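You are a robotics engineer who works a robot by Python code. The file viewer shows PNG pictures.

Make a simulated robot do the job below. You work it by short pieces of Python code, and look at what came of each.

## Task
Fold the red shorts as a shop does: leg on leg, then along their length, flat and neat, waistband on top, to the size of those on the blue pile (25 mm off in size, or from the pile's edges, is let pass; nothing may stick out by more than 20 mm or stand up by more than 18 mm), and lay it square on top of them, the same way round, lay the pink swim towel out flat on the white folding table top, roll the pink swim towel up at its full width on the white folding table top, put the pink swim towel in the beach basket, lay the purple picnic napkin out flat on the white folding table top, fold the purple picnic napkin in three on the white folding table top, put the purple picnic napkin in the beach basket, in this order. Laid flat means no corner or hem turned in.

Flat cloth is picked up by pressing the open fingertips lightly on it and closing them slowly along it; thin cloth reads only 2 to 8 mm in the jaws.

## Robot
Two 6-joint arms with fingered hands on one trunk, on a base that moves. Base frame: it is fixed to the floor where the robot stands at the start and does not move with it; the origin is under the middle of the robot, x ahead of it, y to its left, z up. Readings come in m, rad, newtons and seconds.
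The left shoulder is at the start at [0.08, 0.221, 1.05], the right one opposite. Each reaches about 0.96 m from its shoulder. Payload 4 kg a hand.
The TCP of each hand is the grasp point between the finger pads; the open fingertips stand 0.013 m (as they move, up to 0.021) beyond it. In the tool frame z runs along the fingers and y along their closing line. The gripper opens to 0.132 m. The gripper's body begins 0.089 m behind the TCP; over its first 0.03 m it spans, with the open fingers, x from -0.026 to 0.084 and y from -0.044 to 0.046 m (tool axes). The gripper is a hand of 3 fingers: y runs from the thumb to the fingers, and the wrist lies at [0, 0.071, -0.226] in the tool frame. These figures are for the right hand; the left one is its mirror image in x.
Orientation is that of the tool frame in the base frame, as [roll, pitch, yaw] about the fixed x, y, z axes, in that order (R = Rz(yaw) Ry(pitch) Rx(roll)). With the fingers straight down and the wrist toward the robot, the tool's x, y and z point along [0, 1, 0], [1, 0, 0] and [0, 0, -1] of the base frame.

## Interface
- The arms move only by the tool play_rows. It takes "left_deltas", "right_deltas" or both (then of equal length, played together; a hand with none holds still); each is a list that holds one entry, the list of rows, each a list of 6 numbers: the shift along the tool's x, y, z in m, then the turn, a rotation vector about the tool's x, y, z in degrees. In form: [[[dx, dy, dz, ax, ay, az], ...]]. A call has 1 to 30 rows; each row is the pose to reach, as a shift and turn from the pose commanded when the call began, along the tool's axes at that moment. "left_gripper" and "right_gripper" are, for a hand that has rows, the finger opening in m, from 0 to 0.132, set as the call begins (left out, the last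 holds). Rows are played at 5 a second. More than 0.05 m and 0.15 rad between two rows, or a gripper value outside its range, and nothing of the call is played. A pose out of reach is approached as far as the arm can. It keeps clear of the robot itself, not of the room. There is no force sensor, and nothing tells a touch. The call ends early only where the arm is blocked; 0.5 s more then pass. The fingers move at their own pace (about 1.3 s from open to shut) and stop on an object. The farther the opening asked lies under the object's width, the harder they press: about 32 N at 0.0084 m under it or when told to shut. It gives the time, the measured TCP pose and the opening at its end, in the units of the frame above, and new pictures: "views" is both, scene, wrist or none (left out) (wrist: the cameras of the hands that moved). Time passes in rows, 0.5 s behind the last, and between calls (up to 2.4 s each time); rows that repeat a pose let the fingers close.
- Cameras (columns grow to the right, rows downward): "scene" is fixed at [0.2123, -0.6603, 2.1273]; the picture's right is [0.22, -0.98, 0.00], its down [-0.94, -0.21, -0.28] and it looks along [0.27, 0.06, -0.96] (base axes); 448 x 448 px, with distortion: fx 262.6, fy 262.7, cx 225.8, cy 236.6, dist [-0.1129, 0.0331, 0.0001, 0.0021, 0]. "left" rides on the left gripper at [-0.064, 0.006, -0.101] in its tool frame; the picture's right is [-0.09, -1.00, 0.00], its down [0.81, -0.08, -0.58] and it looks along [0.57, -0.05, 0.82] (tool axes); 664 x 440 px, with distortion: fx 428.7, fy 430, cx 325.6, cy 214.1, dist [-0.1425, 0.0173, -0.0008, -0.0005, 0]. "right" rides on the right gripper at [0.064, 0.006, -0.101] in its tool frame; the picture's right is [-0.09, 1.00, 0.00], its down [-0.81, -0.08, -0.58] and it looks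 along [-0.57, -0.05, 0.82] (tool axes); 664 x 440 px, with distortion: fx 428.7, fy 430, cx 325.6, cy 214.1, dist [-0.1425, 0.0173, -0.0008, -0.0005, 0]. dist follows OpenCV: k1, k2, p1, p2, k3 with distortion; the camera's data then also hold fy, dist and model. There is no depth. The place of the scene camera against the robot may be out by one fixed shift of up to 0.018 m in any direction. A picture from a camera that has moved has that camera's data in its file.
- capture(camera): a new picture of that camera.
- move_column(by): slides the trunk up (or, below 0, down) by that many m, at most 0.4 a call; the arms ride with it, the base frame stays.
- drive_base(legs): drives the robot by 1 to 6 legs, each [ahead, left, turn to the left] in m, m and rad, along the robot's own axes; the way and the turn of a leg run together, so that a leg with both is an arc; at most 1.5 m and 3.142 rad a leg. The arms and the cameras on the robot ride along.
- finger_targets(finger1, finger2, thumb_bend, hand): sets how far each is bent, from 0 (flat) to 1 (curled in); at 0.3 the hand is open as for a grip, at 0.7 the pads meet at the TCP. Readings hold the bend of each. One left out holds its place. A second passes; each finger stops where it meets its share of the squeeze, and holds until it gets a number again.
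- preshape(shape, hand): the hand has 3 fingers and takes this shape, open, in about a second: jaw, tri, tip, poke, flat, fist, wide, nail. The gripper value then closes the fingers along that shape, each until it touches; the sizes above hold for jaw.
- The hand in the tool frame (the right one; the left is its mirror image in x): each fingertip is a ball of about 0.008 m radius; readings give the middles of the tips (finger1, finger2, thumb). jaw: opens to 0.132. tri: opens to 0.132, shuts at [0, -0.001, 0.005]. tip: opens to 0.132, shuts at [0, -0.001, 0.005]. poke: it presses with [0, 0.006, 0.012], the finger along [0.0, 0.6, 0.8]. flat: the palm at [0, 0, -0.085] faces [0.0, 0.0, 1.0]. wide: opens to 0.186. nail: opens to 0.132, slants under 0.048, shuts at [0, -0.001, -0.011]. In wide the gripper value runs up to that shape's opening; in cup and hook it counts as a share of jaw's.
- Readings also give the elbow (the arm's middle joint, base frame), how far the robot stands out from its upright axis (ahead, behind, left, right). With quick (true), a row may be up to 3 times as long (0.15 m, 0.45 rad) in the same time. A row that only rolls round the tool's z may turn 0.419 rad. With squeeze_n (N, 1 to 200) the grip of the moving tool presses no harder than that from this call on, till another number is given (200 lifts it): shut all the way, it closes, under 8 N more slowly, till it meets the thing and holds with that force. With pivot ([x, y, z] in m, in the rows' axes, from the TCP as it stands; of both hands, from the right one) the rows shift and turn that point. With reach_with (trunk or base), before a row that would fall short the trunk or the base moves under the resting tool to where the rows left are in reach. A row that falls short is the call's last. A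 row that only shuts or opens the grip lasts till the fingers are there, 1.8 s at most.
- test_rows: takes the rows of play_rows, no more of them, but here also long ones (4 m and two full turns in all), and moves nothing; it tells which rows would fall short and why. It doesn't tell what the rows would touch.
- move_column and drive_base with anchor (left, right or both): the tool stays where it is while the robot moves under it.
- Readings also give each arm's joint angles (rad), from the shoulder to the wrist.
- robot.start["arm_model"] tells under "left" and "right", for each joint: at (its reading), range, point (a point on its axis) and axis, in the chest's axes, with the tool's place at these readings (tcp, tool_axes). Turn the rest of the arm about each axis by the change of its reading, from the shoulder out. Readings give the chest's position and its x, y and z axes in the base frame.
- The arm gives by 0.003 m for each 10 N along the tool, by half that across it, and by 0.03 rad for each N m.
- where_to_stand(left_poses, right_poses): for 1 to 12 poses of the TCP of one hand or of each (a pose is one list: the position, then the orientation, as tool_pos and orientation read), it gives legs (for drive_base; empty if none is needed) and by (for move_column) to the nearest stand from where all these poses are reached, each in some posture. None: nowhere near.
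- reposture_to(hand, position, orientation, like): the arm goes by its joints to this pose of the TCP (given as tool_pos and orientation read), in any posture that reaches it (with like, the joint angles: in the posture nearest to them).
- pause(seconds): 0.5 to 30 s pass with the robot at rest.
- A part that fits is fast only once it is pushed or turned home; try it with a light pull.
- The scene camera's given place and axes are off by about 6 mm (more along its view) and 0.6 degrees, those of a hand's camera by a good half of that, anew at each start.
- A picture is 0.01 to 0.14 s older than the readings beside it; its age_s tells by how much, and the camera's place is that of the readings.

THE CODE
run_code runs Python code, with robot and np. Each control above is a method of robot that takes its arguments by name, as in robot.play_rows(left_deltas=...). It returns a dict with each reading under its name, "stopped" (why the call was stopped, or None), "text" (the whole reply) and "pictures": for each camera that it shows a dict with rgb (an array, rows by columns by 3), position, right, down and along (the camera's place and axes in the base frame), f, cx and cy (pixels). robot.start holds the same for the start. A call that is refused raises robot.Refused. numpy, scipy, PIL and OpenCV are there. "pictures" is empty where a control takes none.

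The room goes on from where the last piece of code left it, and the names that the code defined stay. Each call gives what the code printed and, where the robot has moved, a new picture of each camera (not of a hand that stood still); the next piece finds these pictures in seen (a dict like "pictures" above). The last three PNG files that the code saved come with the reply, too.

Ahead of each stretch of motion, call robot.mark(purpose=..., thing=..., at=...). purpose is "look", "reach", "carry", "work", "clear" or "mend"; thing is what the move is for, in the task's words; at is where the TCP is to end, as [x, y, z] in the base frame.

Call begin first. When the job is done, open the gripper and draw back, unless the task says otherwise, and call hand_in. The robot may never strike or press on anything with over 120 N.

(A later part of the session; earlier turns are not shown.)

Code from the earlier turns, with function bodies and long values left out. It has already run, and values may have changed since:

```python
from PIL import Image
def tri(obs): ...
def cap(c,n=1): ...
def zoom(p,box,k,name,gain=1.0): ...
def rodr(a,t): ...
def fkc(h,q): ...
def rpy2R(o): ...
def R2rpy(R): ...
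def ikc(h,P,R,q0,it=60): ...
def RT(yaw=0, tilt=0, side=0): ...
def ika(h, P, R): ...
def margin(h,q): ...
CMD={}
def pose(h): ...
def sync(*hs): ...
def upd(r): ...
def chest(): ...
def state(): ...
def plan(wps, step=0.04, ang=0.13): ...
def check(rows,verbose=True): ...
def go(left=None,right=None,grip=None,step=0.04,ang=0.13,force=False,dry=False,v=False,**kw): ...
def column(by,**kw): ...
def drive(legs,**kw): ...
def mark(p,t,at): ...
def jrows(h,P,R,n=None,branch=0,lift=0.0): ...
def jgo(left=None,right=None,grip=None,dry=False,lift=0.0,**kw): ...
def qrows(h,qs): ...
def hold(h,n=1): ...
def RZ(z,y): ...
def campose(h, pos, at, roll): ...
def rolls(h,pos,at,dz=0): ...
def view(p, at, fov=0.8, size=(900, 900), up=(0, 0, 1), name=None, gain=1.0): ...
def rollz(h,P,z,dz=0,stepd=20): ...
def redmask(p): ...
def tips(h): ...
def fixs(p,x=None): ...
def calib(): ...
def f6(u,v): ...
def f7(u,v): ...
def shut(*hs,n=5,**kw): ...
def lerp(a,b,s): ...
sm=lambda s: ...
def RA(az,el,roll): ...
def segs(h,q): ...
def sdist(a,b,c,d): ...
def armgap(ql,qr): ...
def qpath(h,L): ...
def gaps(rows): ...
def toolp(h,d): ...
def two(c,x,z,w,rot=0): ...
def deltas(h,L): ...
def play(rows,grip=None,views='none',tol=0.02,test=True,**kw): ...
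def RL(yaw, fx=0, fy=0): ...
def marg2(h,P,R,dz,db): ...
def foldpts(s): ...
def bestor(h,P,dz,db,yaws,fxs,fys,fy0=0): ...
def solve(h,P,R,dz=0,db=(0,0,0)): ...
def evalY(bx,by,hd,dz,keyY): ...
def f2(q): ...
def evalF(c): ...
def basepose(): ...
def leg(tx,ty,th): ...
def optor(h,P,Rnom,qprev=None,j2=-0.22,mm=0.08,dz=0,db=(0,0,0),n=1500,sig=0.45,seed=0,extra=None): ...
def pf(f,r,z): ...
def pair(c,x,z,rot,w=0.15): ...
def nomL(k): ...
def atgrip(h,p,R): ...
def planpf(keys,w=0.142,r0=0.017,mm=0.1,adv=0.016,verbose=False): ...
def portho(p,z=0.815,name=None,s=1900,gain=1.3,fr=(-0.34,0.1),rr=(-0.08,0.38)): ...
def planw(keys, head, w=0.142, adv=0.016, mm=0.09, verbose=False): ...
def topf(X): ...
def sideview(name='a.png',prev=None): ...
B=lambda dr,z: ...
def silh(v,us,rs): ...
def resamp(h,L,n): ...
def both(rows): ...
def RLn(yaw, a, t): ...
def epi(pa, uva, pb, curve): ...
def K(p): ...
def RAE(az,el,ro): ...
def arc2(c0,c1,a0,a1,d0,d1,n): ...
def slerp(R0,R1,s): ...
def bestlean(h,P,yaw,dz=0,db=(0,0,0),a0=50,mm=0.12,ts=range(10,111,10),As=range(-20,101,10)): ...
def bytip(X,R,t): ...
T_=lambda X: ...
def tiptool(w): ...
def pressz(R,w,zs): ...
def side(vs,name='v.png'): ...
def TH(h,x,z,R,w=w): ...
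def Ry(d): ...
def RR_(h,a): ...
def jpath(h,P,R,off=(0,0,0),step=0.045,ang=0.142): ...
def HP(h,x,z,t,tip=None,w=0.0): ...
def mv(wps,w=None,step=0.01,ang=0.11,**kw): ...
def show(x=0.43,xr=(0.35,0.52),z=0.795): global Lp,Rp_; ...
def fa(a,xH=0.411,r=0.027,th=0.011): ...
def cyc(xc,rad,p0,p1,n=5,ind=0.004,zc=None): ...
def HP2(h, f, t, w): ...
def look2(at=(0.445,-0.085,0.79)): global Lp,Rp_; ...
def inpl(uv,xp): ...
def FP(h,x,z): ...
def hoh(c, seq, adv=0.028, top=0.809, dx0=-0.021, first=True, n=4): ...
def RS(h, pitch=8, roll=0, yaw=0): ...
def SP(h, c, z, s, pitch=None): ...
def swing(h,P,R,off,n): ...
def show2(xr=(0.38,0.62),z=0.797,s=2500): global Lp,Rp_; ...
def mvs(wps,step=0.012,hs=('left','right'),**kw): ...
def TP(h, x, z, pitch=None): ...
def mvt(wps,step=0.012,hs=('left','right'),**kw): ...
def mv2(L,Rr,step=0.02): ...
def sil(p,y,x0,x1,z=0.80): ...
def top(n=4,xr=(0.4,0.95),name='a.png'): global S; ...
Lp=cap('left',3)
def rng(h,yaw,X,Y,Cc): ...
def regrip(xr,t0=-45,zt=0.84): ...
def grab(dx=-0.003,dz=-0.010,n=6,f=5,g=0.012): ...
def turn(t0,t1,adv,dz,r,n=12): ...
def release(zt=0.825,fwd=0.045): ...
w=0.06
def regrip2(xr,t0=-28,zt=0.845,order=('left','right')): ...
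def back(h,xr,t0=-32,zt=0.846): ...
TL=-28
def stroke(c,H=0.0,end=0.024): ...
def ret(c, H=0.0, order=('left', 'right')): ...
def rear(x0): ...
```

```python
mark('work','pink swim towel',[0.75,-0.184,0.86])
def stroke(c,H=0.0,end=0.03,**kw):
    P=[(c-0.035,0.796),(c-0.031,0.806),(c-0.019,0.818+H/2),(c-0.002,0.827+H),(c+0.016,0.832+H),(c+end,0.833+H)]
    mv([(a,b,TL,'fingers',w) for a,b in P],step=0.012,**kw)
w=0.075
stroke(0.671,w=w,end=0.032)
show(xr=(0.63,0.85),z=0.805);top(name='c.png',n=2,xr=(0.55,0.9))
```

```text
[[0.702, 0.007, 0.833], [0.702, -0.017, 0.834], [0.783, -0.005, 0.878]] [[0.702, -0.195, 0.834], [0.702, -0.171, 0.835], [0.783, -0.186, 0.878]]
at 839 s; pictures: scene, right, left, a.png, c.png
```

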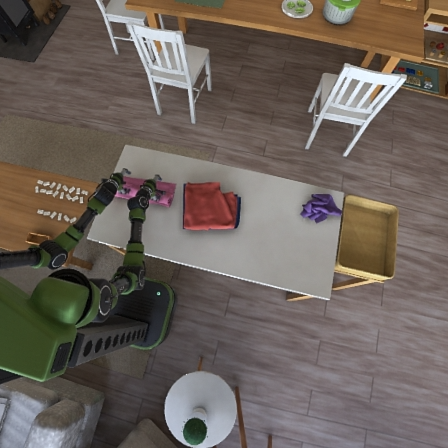

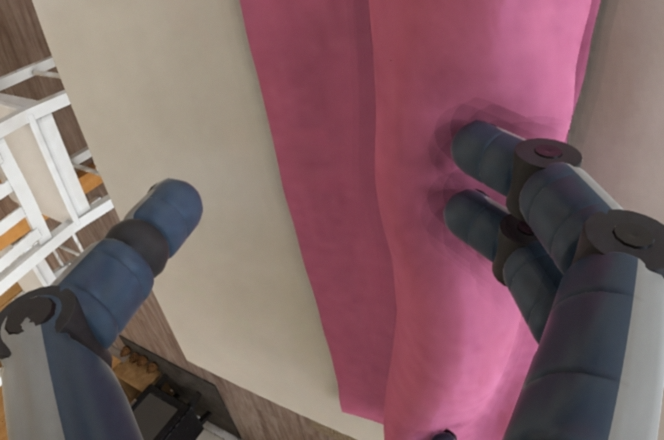

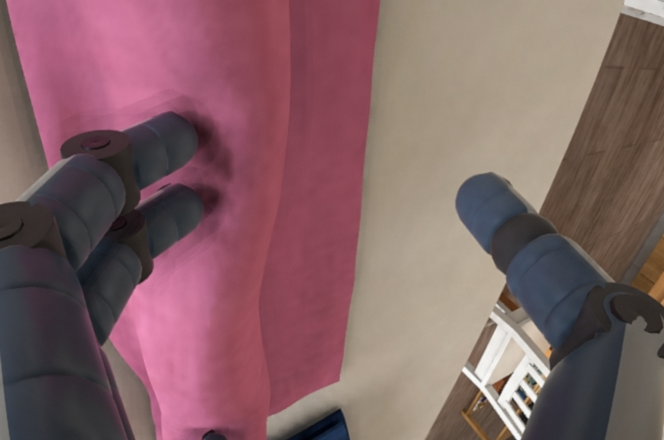

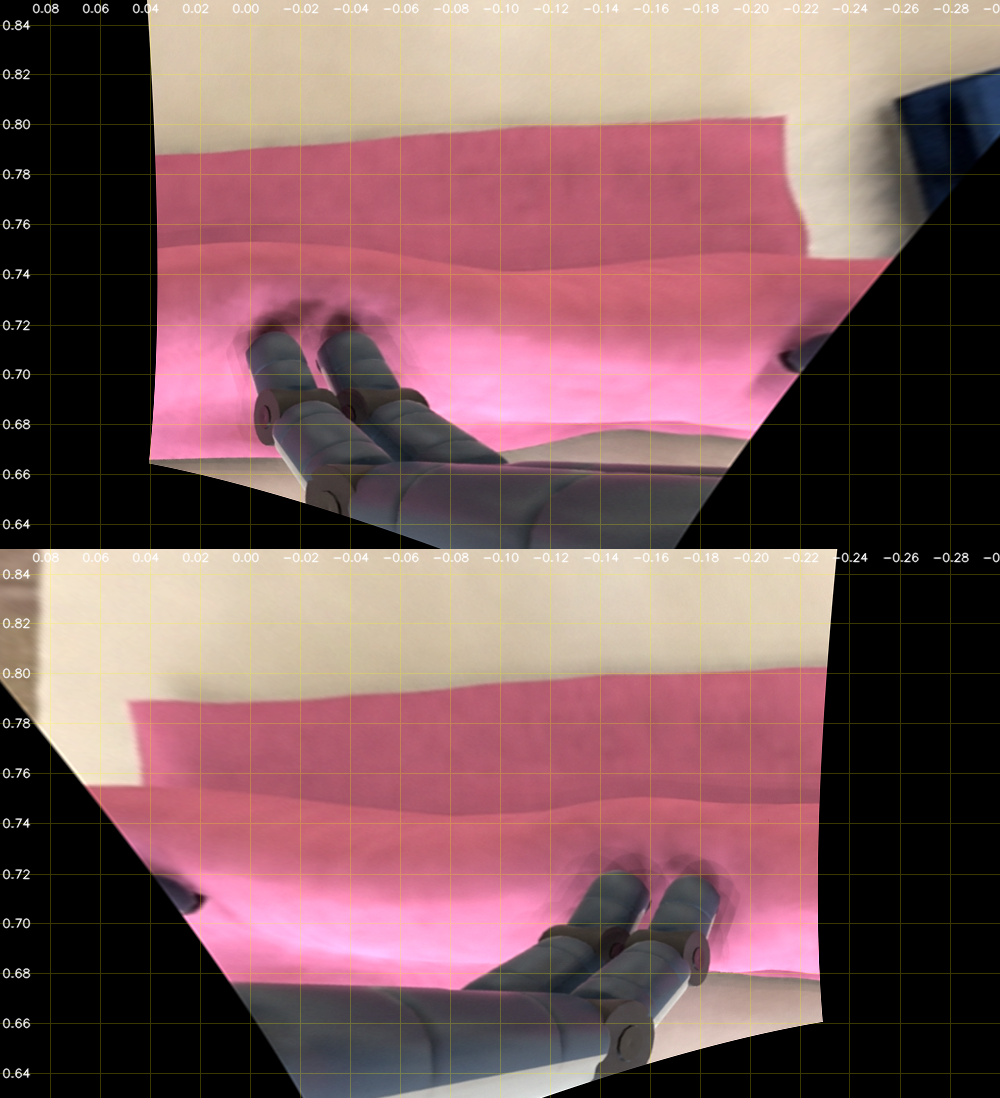

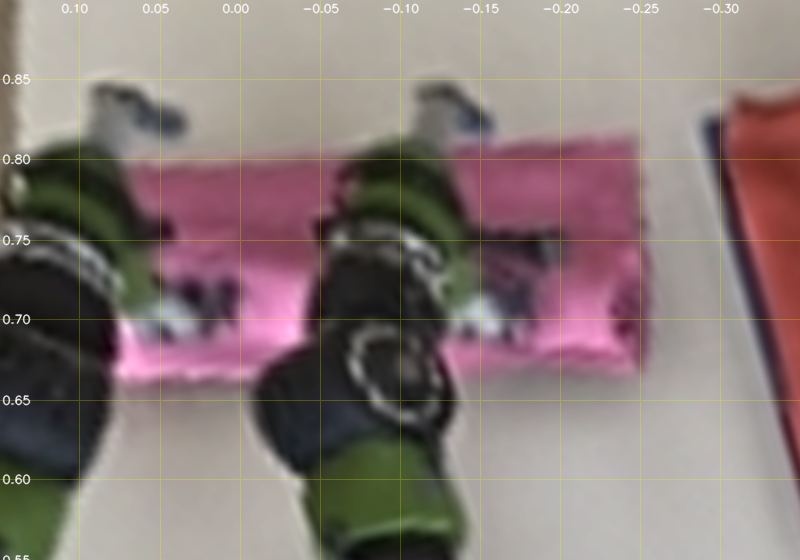

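```python
mark('work','pink swim towel',[0.54,-0.184,0.83])
for h in ('right','left'):
    go(**{h:[HP(h,0.693,0.843,-23,'fingers',w),HP(h,0.676,0.83,-18,'fingers',w),HP(h,0.674,0.809,-15,'fingers',w)]},step=0.022,ang=0.149)
show(xr=(0.63,0.85),z=0.805)
```

```text
[[0.674, 0.007, 0.811], [0.674, -0.018, 0.812], [0.763, -0.006, 0.836]] [[0.674, -0.194, 0.809], [0.674, -0.17, 0.81], [0.762, -0.186, 0.835]]
at 842 s; pictures: scene, right, left, a.png
```

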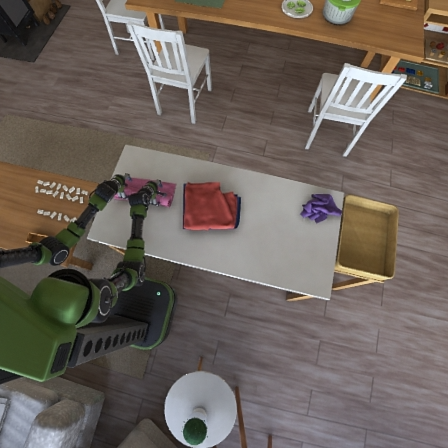

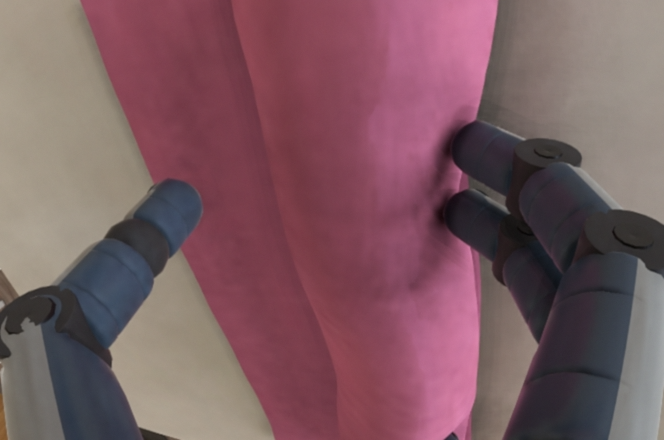

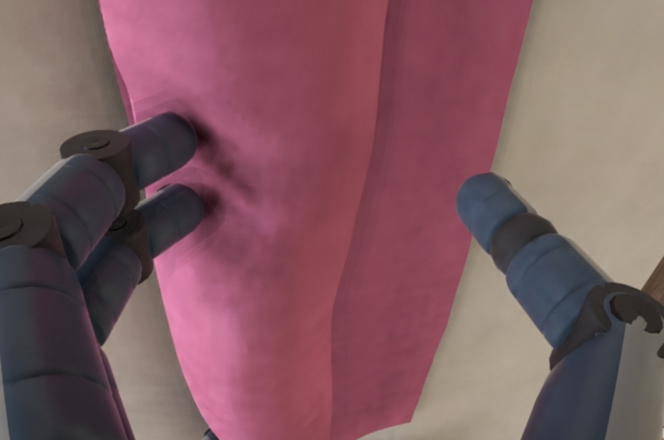

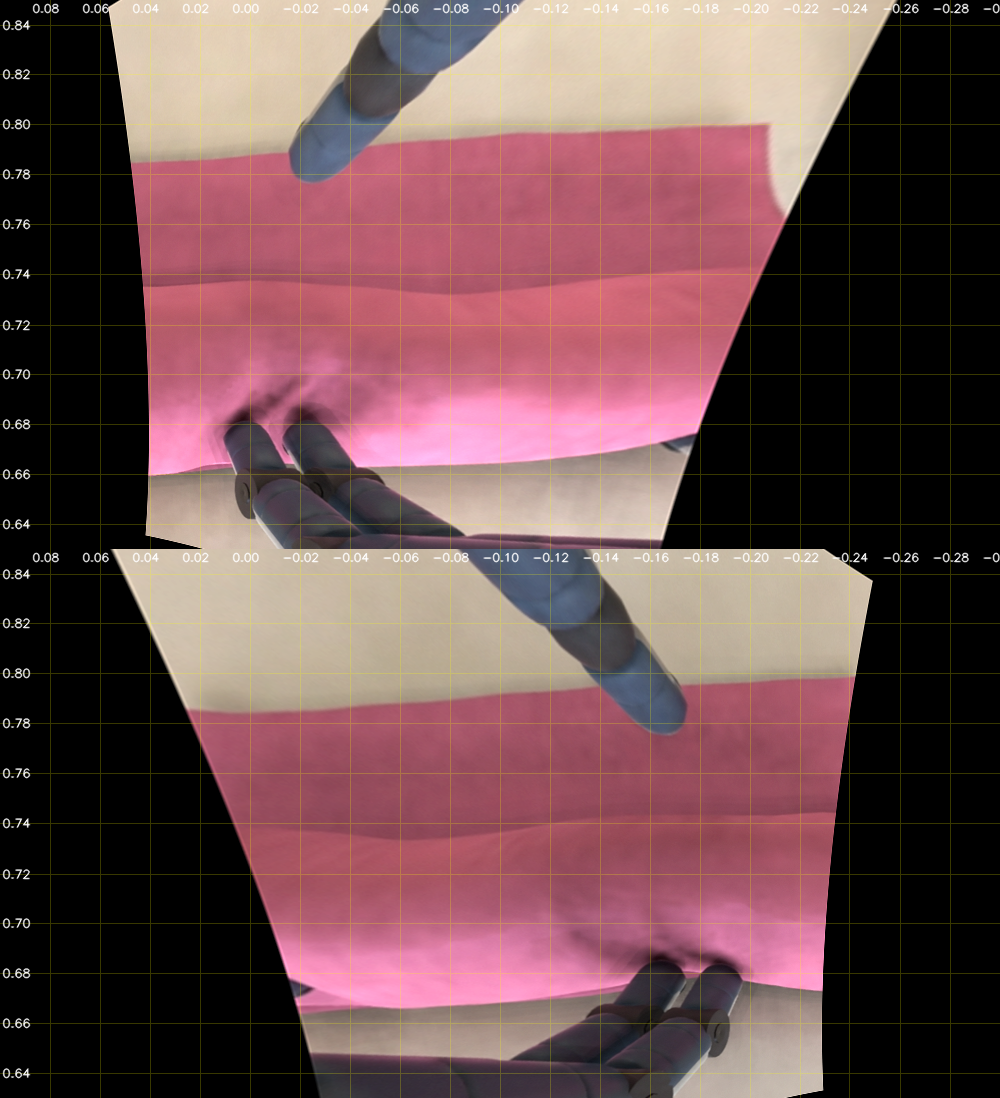

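```python
n=8
rows={h:[(CMD[h][0]+np.array([dx,0,-0.009])*min(1,max(0,(k-0.5)/4.5)),CMD[h][1]) for k in range(n)] for h,dx in (('left',-0.017),('right',-0.010))}
play(rows,{'left':0,'right':0},squeeze_n=4);state();print(tips('left').round(3).tolist())
XO={'left':-0.001,'right':0.001}
mv([(0.68,0.826,-10),(0.60,0.83,15),(0.53,0.831,42),(0.52,0.828,55)],step=0.025,ang=0.1)
state();show(xr=(0.44,0.68),z=0.805);top(name='c.png',n=3,xr=(0.42,0.8))
```

```text
left [ 0.6986 -0.0055  0.82  ] err [-0.0002  0.0005  0.0026] rot err 0.4 w 0.0073 q [-0.35  0.23  0.    1.32 -0.46 -0.66 -2.56]
right [ 0.7064 -0.184   0.8198] err [ 0.0006 -0.001   0.0024] rot err 0.4 w 0.0096 q [-0.24  0.21  0.    1.36 -0.38 -0.66 -2.68]
base [0.0595, -0.0529, 0.003] chest [0.0553, -0.0734, 1.418] t 846.1
[[0.688, 0.006, 0.811], [0.692, -0.018, 0.812], [0.72, -0.005, 0.82]]
left [ 0.5194 -0.0051  0.8274] err [0.0004 0.0009 0.0009] rot err 0.2 w 0.0061 q [-0.29  0.52  0.    0.87  0.09 -1.64 -2.86]
right [ 0.5217 -0.1838  0.8277] err [ 0.0007 -0.0008  0.0012] rot err 0.4 w 0.0107 q [-0.18  0.47  0.    0.96  0.05 -1.69 -2.92]
base [0.0596, -0.0529, 0.003] chest [0.0571, -0.0739, 1.4176] t 849.9
[[0.509, 0.007, 0.832], [0.511, -0.018, 0.83], [0.524, -0.006, 0.814]] [[0.511, -0.195, 0.831], [0.51, -0.171, 0.833], [0.529, -0.184, 0.811]]
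at 850 s; pictures: scene, right, left, a.png, c.png
```

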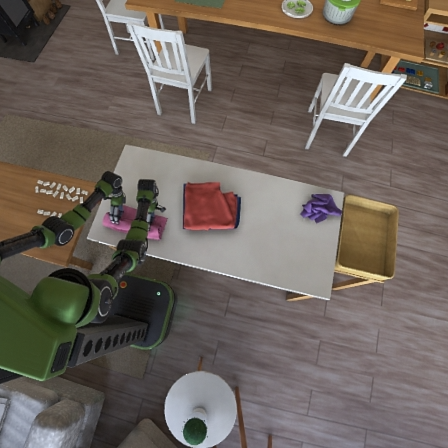

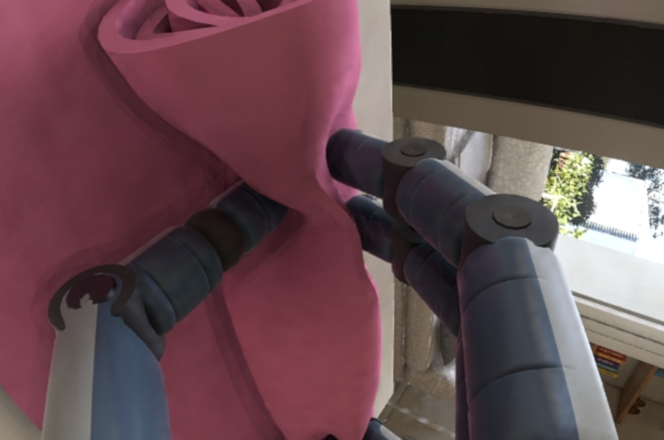

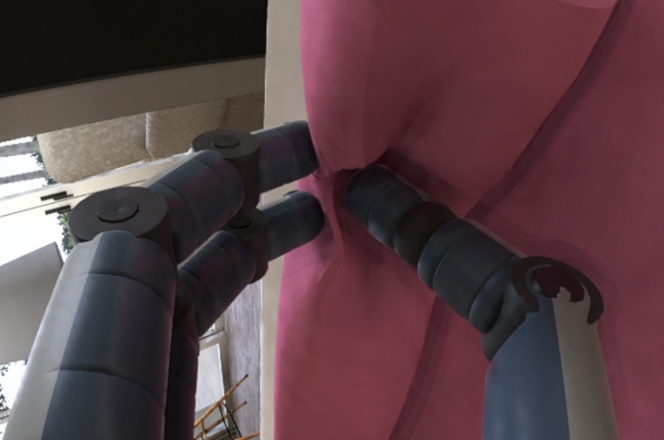

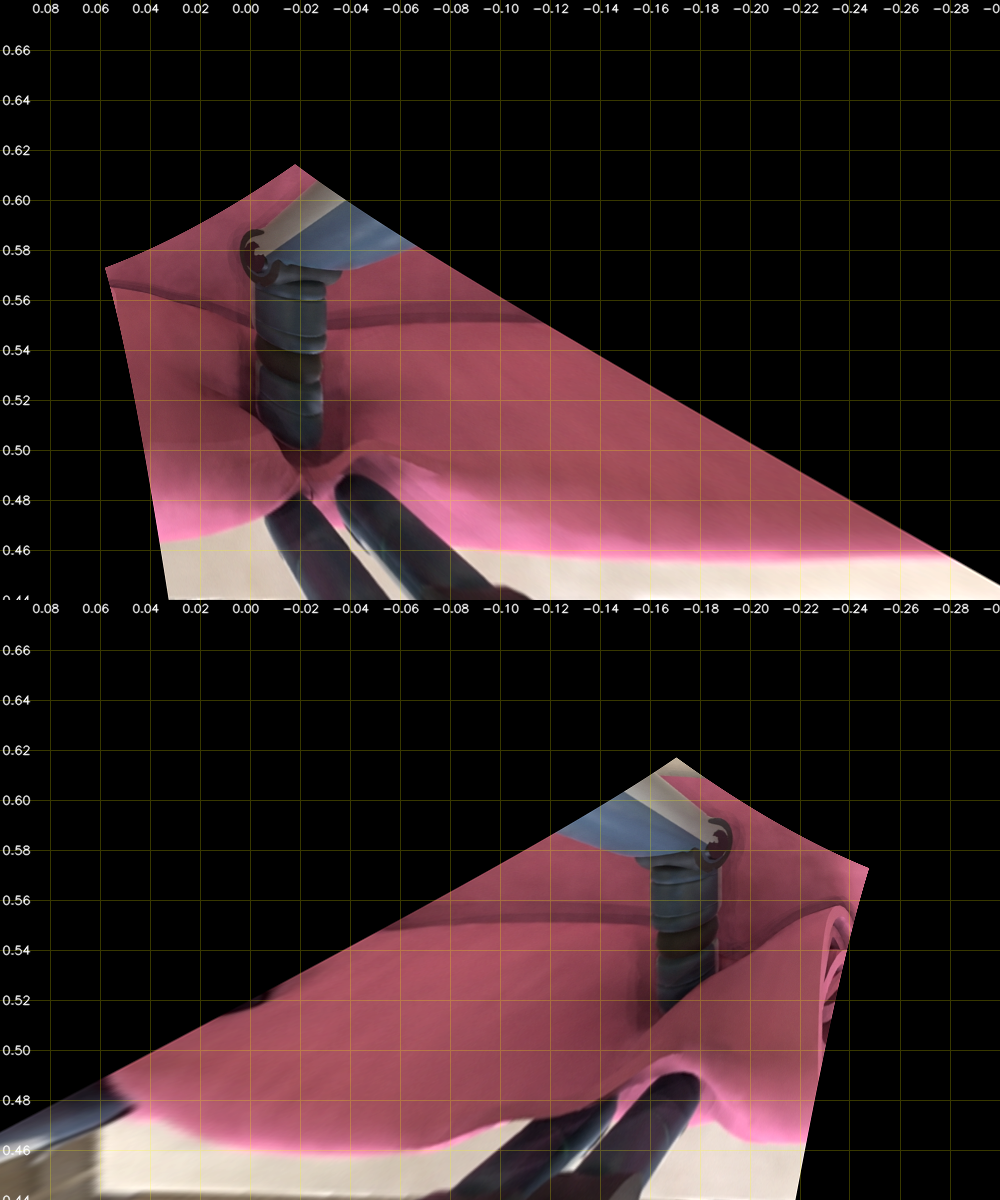

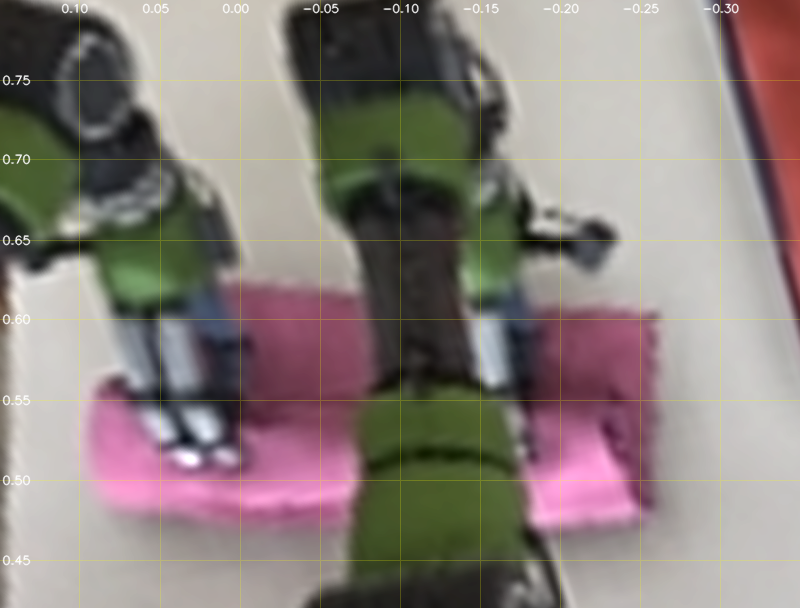

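```python
w=0.075
def back(h,xr,t0=-28,zt=0.853):
    f=tips(h)[:2].mean(0);fx=f[0]-XO[h]
    go(**{h:[HP(h,fx,f[2]+0.007,47,'fingers',0.04),HP(h,fx-0.004,zt-0.004,30,'fingers',0.04)]},grip={h:0.04},step=0.02,ang=0.1495)
    go(**{h:[HP(h,xr+0.008,zt,13,'fingers',w),HP(h,xr-0.016,0.828,-10,'fingers',w),HP(h,xr-0.017,0.805,-22,'fingers',w),HP(h,xr-0.007,0.7912,t0,'fingers',w)]},grip={h:w},step=0.03,ang=0.149)
back('left',0.472)
show(xr=(0.42,0.66),z=0.805)
```

```text
[[0.464, 0.007, 0.793], [0.464, -0.017, 0.794], [0.543, -0.005, 0.835]] [[0.51, -0.195, 0.831], [0.51, -0.171, 0.833], [0.529, -0.185, 0.811]]
at 855 s; pictures: scene, left, a.png
```

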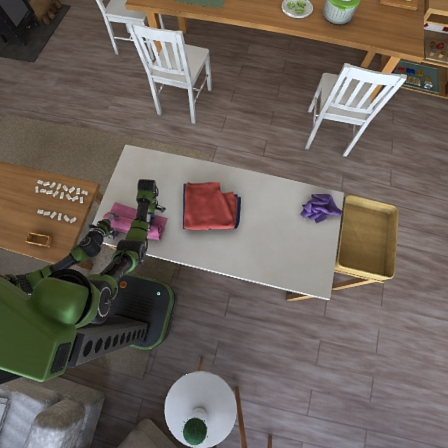

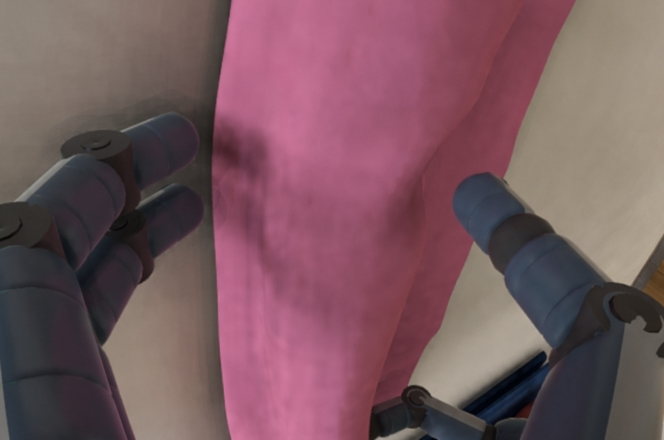

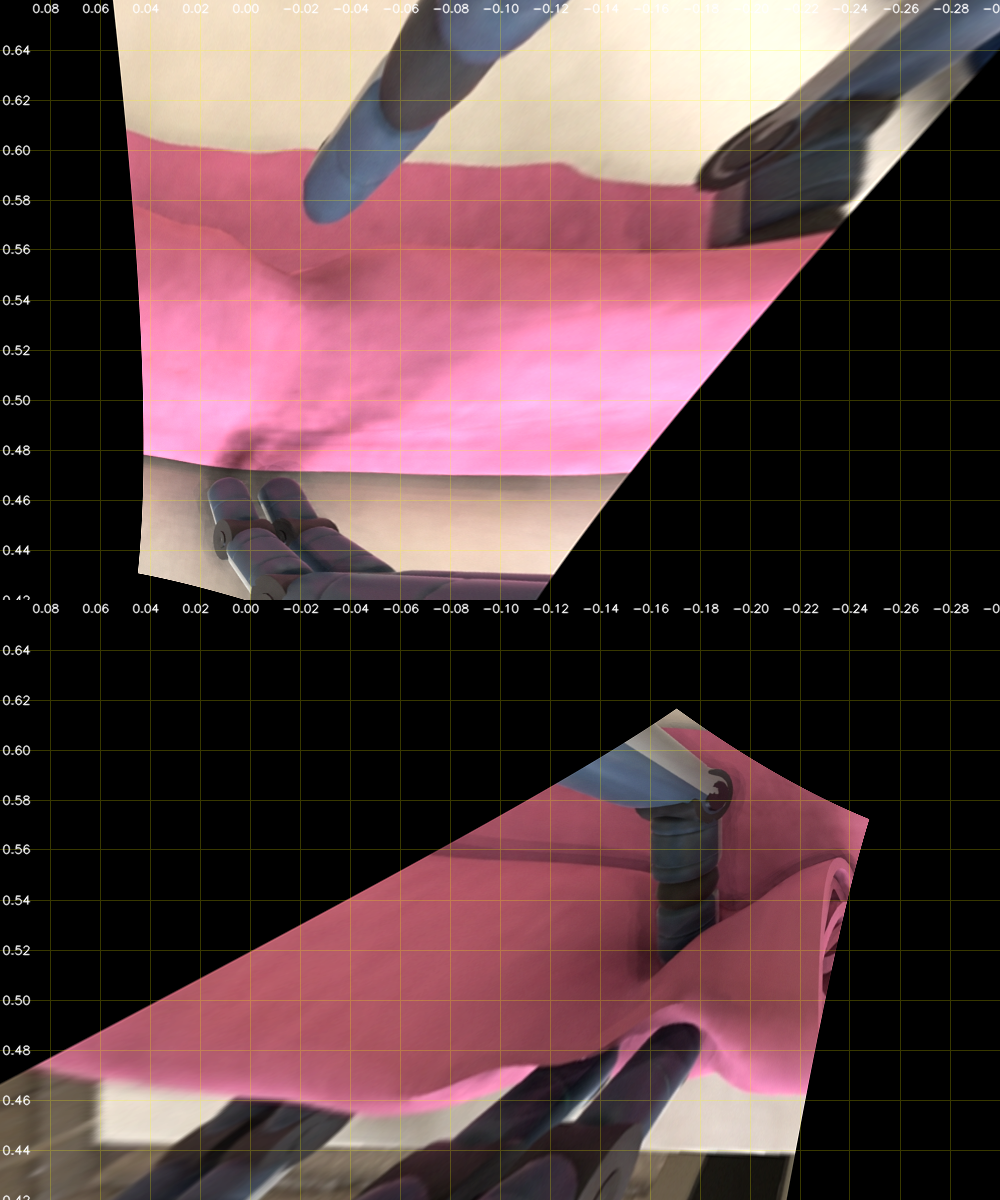

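```python
back('right',0.474)
show(xr=(0.42,0.66),z=0.805);top(name='c.png',n=4,xr=(0.42,0.72))
```

```text
[[0.464, 0.007, 0.793], [0.464, -0.017, 0.794], [0.543, -0.005, 0.835]] [[0.468, -0.195, 0.792], [0.469, -0.171, 0.793], [0.549, -0.186, 0.836]]
at 858 s; pictures: scene, right, a.png, c.png
```

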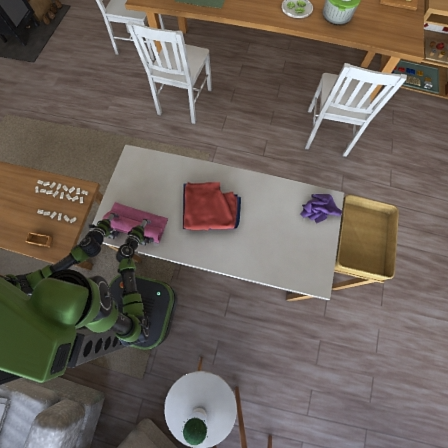

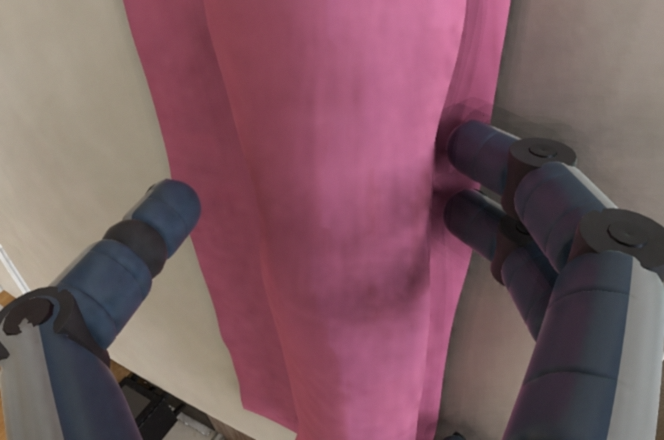

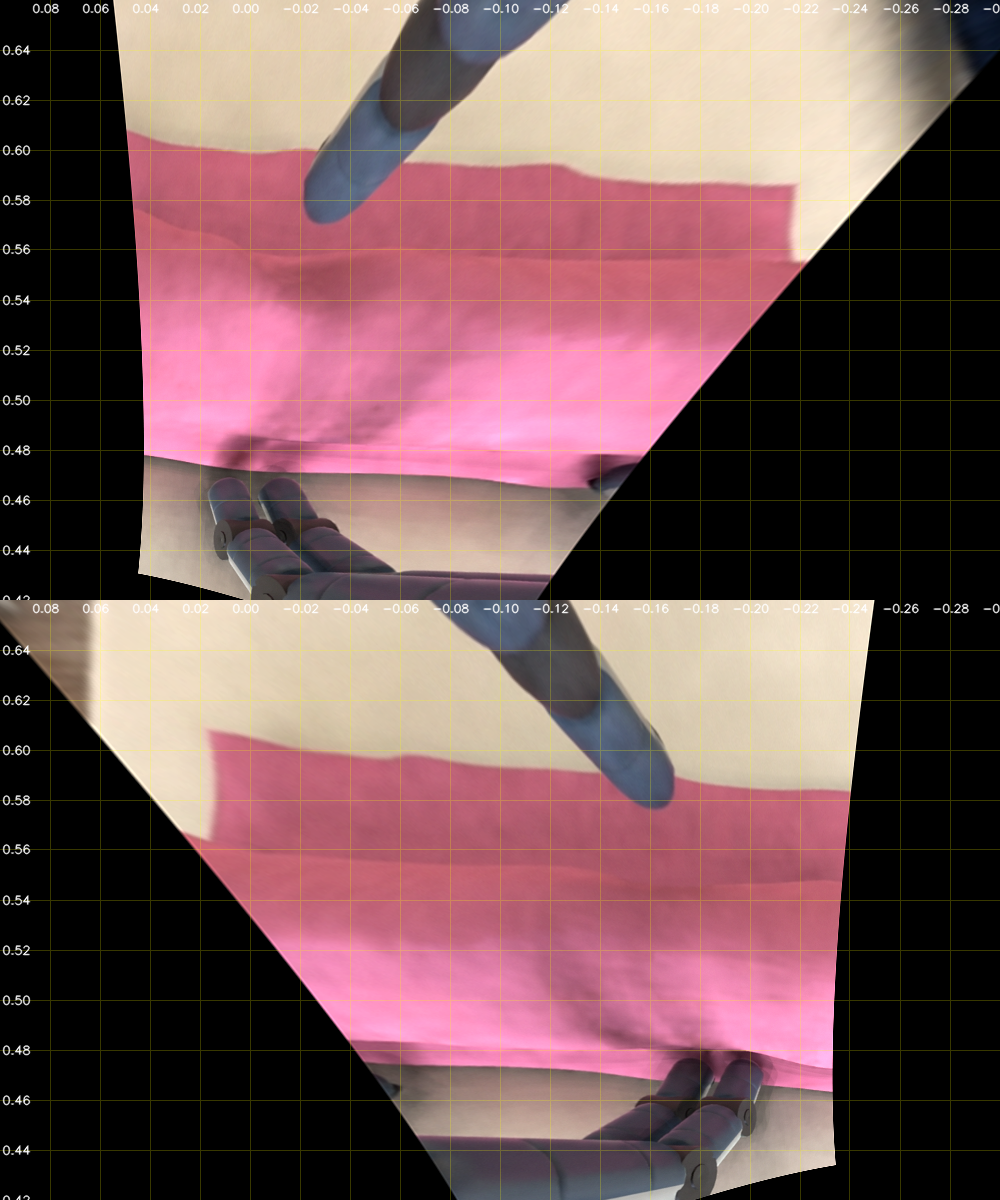

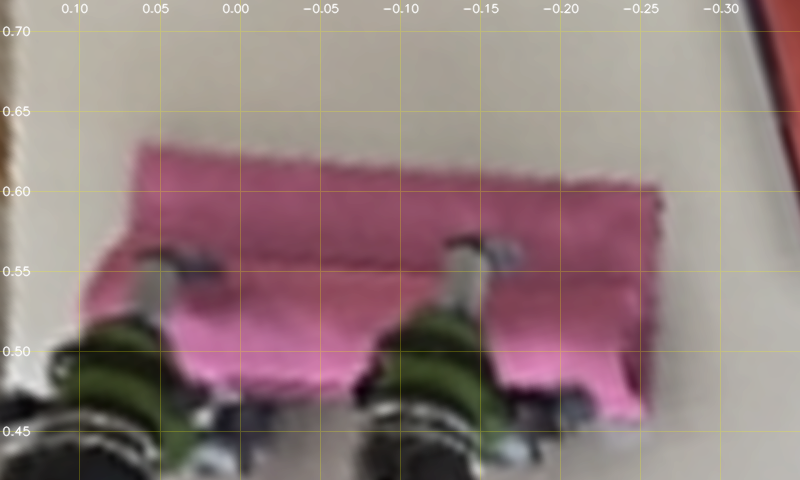

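```python
mark('work','pink swim towel',[0.60,-0.184,0.86])
XO={'left':0.004,'right':-0.004}
stroke(0.517,H=0.0,end=0.04)
show(xr=(0.46,0.68),z=0.805);top(name='c.png',n=2,xr=(0.42,0.72))
```

```text
[[0.56, 0.007, 0.836], [0.56, -0.016, 0.837], [0.639, -0.004, 0.878]] [[0.552, -0.194, 0.833], [0.554, -0.17, 0.835], [0.634, -0.185, 0.877]]
at 861 s; pictures: scene, right, left, a.png, c.png
```

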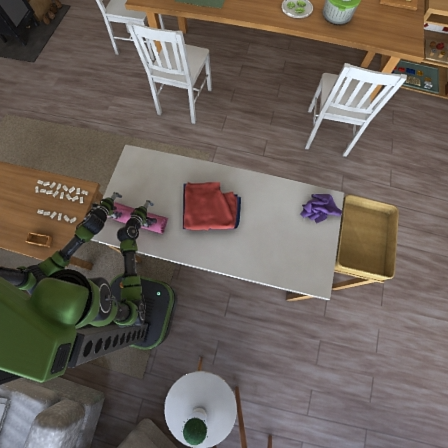

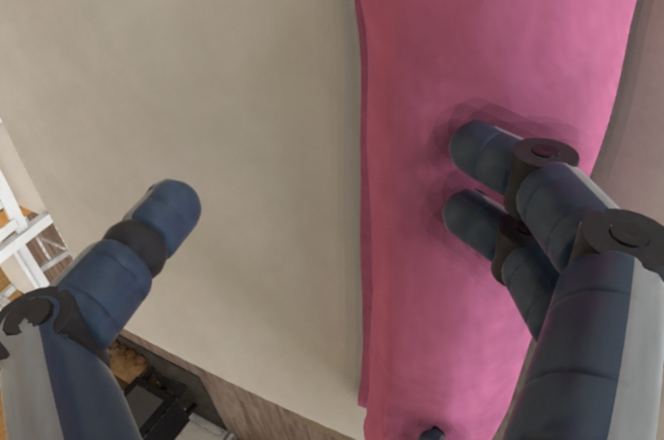

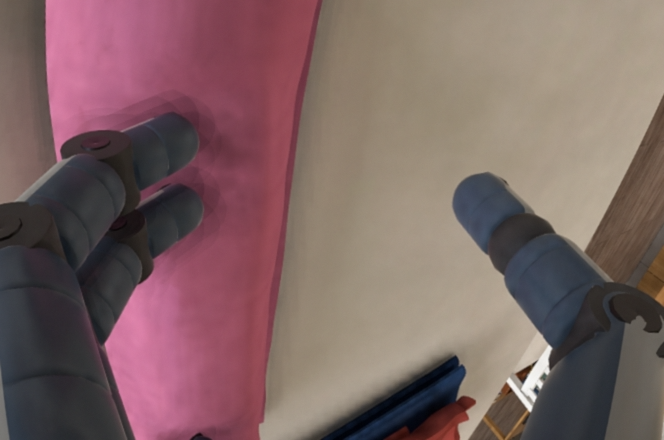

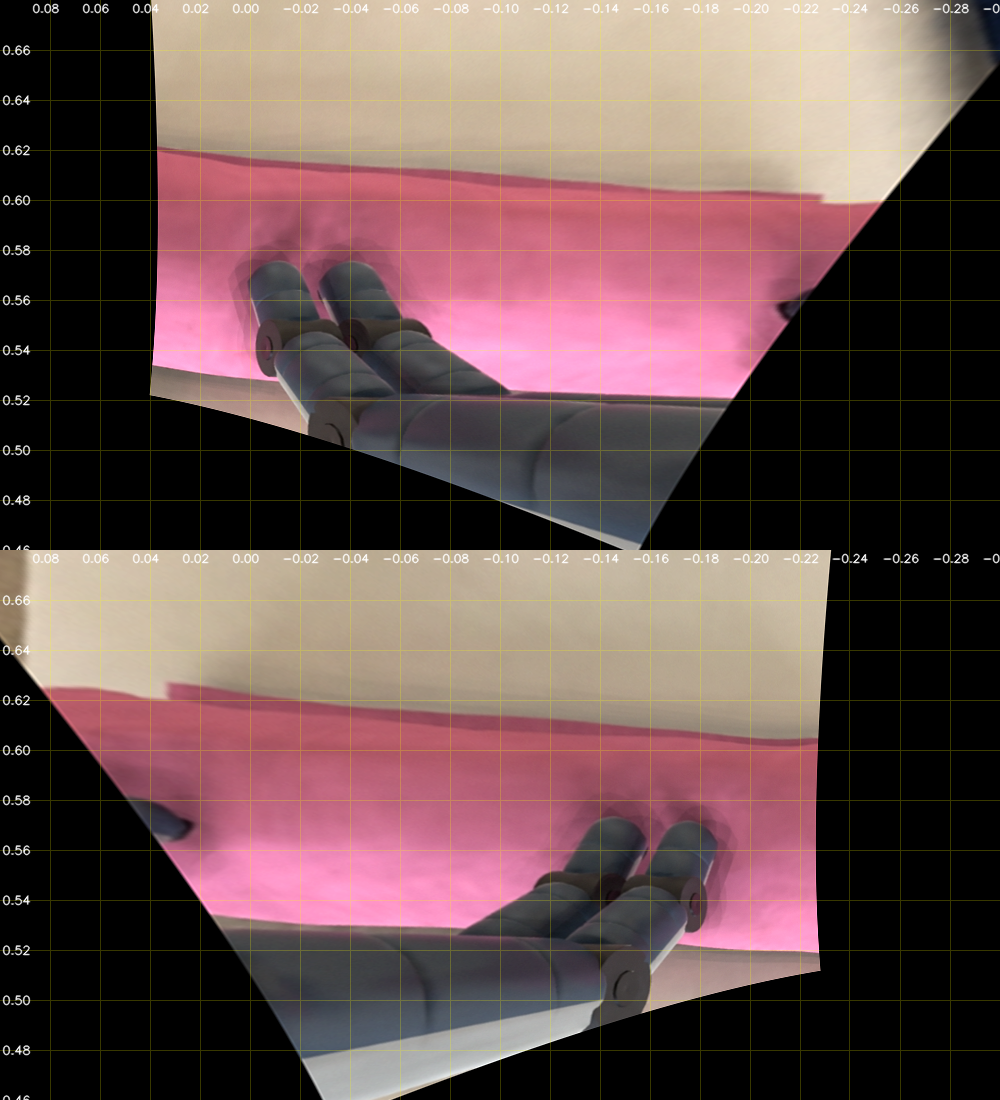

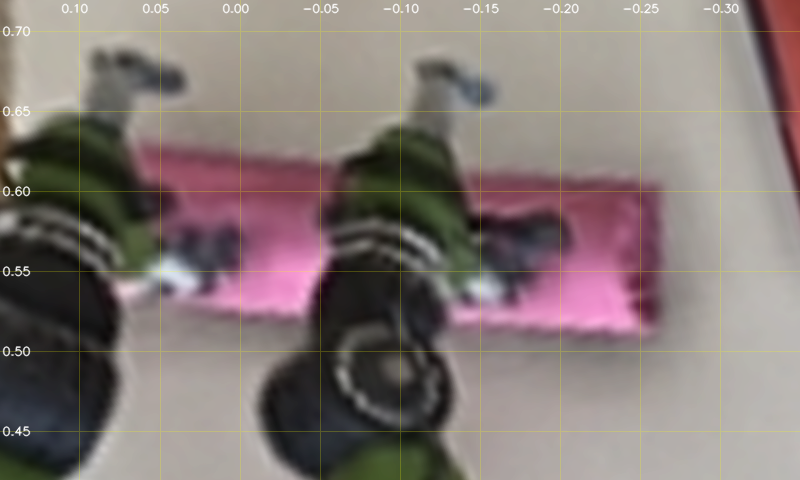

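```python
XO={'left':0.0045,'right':-0.0045}
ret(0.558,H=0.012,order=('right','left'))
show(xr=(0.46,0.68),z=0.805);Image.open('a.png').save('b.png')
stroke(0.56,H=0.0,end=0.048)
show(xr=(0.52,0.72),z=0.805);top(name='c.png',n=2,xr=(0.45,0.75))
```

```text
[[0.526, 0.008, 0.795], [0.526, -0.016, 0.796], [0.605, -0.004, 0.837]] [[0.518, -0.196, 0.792], [0.519, -0.171, 0.793], [0.599, -0.187, 0.835]]
[[0.612, 0.006, 0.837], [0.612, -0.017, 0.837], [0.692, -0.005, 0.878]] [[0.603, -0.196, 0.834], [0.605, -0.171, 0.835], [0.685, -0.187, 0.878]]
at 866 s; pictures: scene, right, left, b.png, a.png, c.png
```

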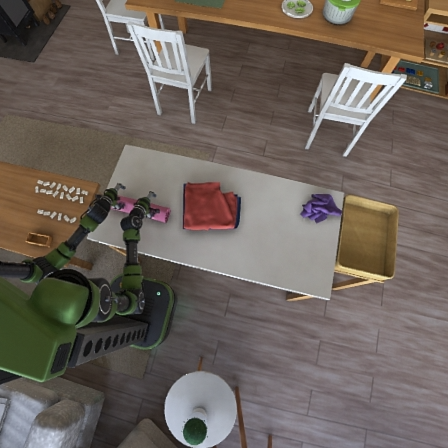

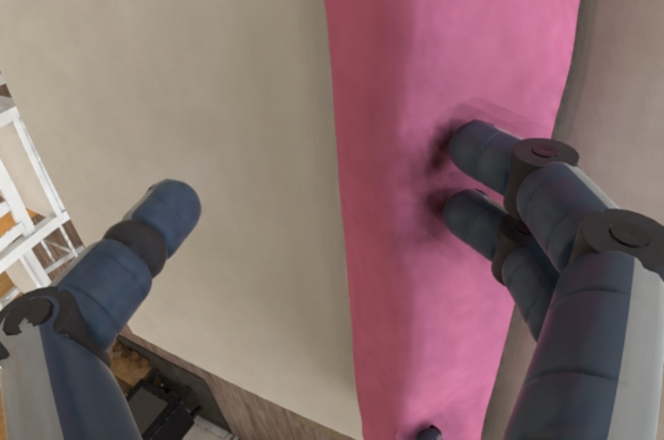

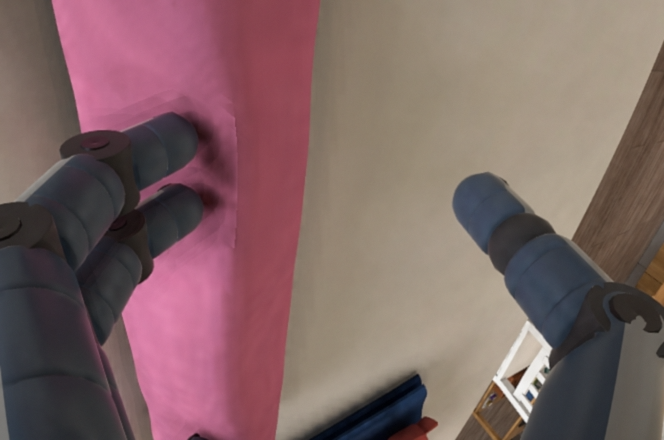

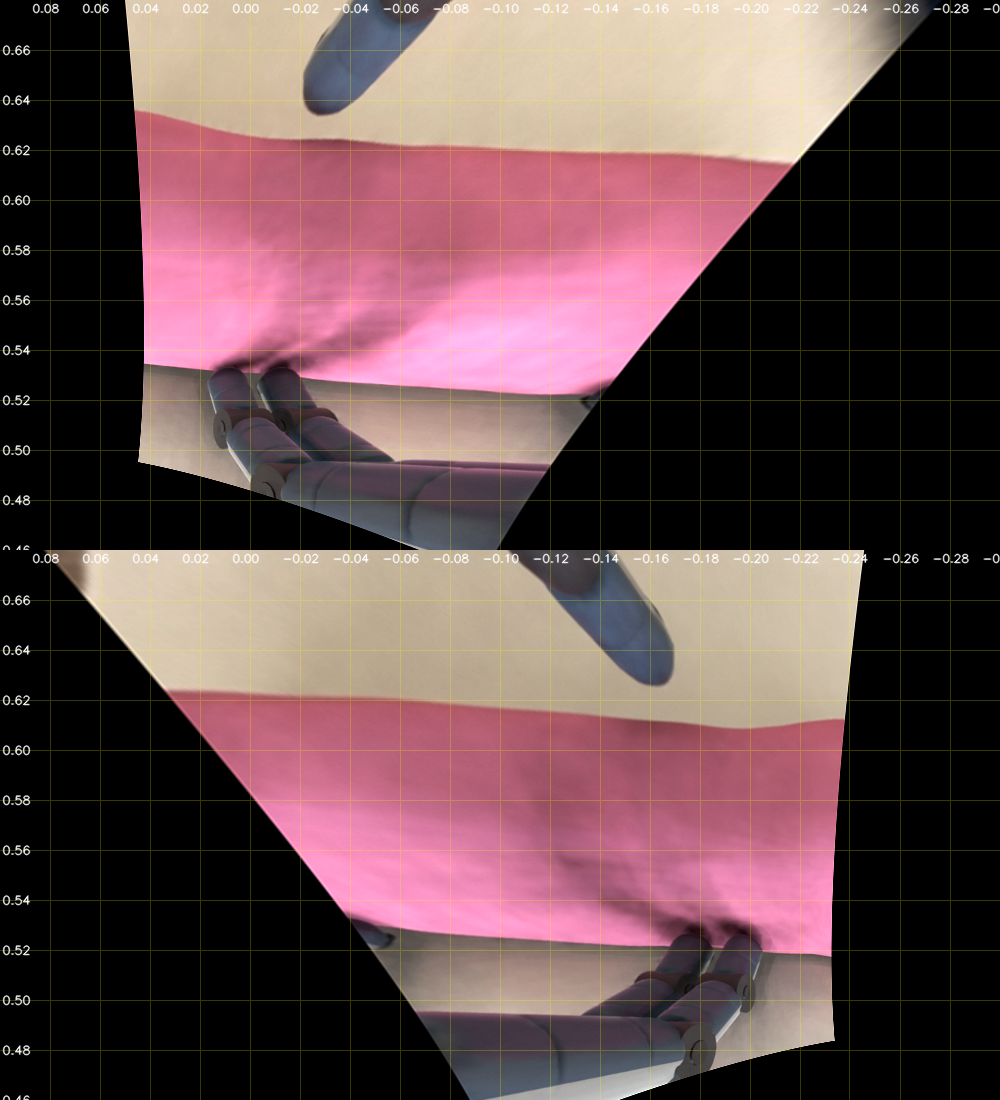

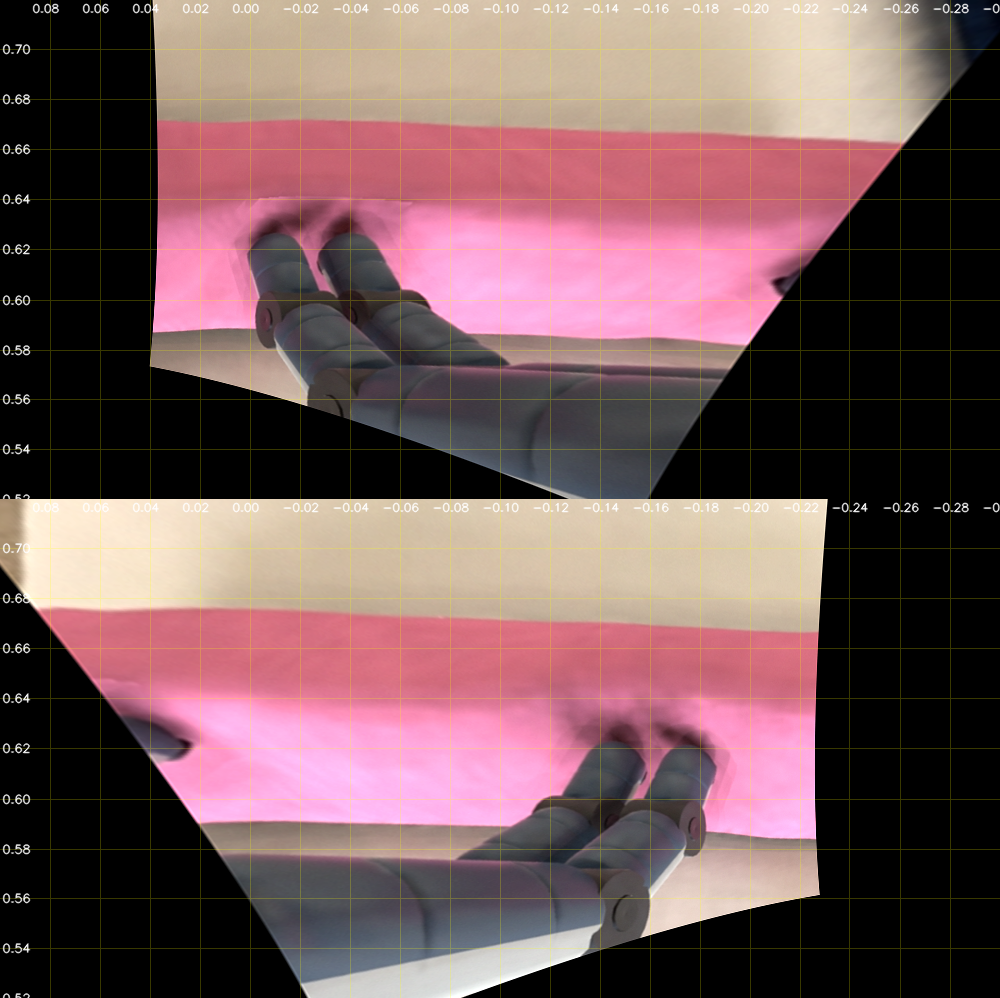

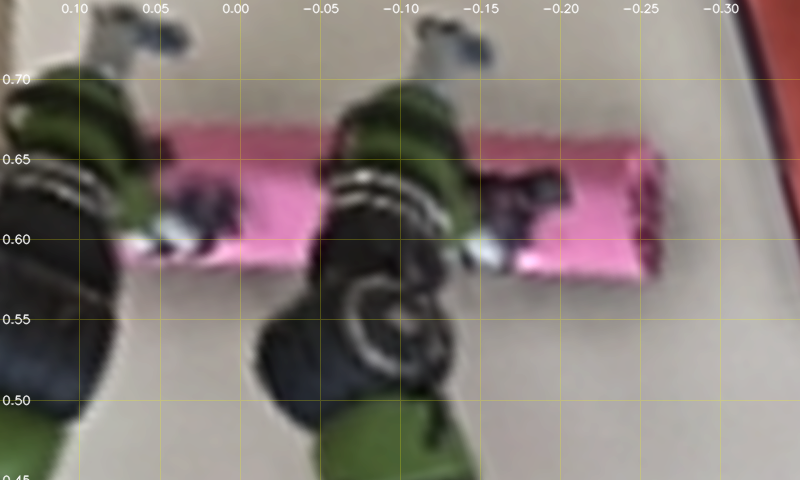

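```python
mark('clear','pink swim towel',[0.61,-0.10,0.92])
Pl=np.array([0.50,0.20,0.93]);Rl=RLn(195,-75,15)
go(left=[HP('left',0.60,0.86,-25,'fingers',w),(Pl,Rl)],right=[HP('right',0.60,0.86,-25,'fingers',w),(np.array([0.615,-0.12,0.93]),RT(176,-10))],grip={'right':0.11},step=0.035,ang=0.12)
upd(robot.pause(seconds=1.5));state()
show(xr=(0.52,0.72),z=0.805);top(name='c.png',n=4,xr=(0.45,0.75))
```

```text
chk left n 9 margin -0.05 elbowz 1.04 jump 0.15 qend [ 0.29 -0.18  0.    2.18  0.24 -1.29 -3.06] BAD [(7, [0.18, -0.19, 0.0, 2.16, 0.16, -1.2, -3.0]), (8, [0.29, -0.18, 0.0, 2.18, 0.24, -1.29, -3.06])]
Traceback (most recent call last):
  File "code312", line 3, in <module>
    go(left=[HP('left',0.60,0.86,-25,'fingers',w),(Pl,Rl)],right=[HP('right',0.60,0.86,-25,'fingers',w),(np.array([0.615,-0.12,0.93]),RT(176,-10))],grip={'right':0.11},step=0.035,ang=0.12)
    ~~^^^^^^^^^^^^^^^^^^^^^^^^^^^^^^^^^^^^^^^^^^^^^^^^^^^^^^^^^^^^^^^^^^^^^^^^^^^^^^^^^^^^^^^^^^^^^^^^^^^^^^^^^^^^^^^^^^^^^^^^^^^^^^^^^^^^^^^^^^^^^^^^^^^^^^^^^^^^^^^^^^^^^^^^^^^^^^^^^^^^^^
  File "code7", line 78, in go
    if not ok and not force: raise RuntimeError('plan not reachable')
                             ^^^^^^^^^^^^^^^^^^^^^^^^^^^^^^^^^^^^^^^^
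RuntimeError: plan not reachable
at 866 s; pictures: none, as the robot has not moved
```

```python
Pl=np.array([0.57,0.17,0.91]);Rl=RT(188,-10,0)
go(left=[HP('left',0.60,0.86,-25,'fingers',w),(Pl,Rl)],right=[HP('right',0.60,0.86,-25,'fingers',w),(np.array([0.615,-0.12,0.93]),RT(176,-10))],grip={'right':0.11},step=0.035,ang=0.12)
upd(robot.pause(seconds=1.0));state()
show(xr=(0.52,0.72),z=0.805);top(name='c.png',n=4,xr=(0.45,0.75))
view(Lp,(0.625,0.07,0.805),fov=0.13,size=(900,700),gain=1.5,name='b.png');
```

```text
left [0.5705 0.1704 0.9116] err [0.0005 0.0004 0.0016] rot err 0.4 w 0.0742 q [ 0.01 -0.13  0.    2.03 -0.1  -1.03 -3.  ]
right [ 0.6164 -0.1205  0.9303] err [ 0.0014 -0.0005  0.0003] rot err 0.3 w 0.1094 q [-0.44  0.11  0.    1.84 -0.43 -1.18 -2.63]
base [0.0596, -0.0528, 0.003] chest [0.0569, -0.0736, 1.4188] t 869.4
[[0.526, 0.176, 0.899], [0.53, 0.153, 0.9], [0.615, 0.177, 0.915]] [[0.555, -0.128, 0.914], [0.556, -0.104, 0.914], [0.68, -0.125, 0.938]]
at 869 s; pictures: scene, right, left, a.png, c.png, b.png
```

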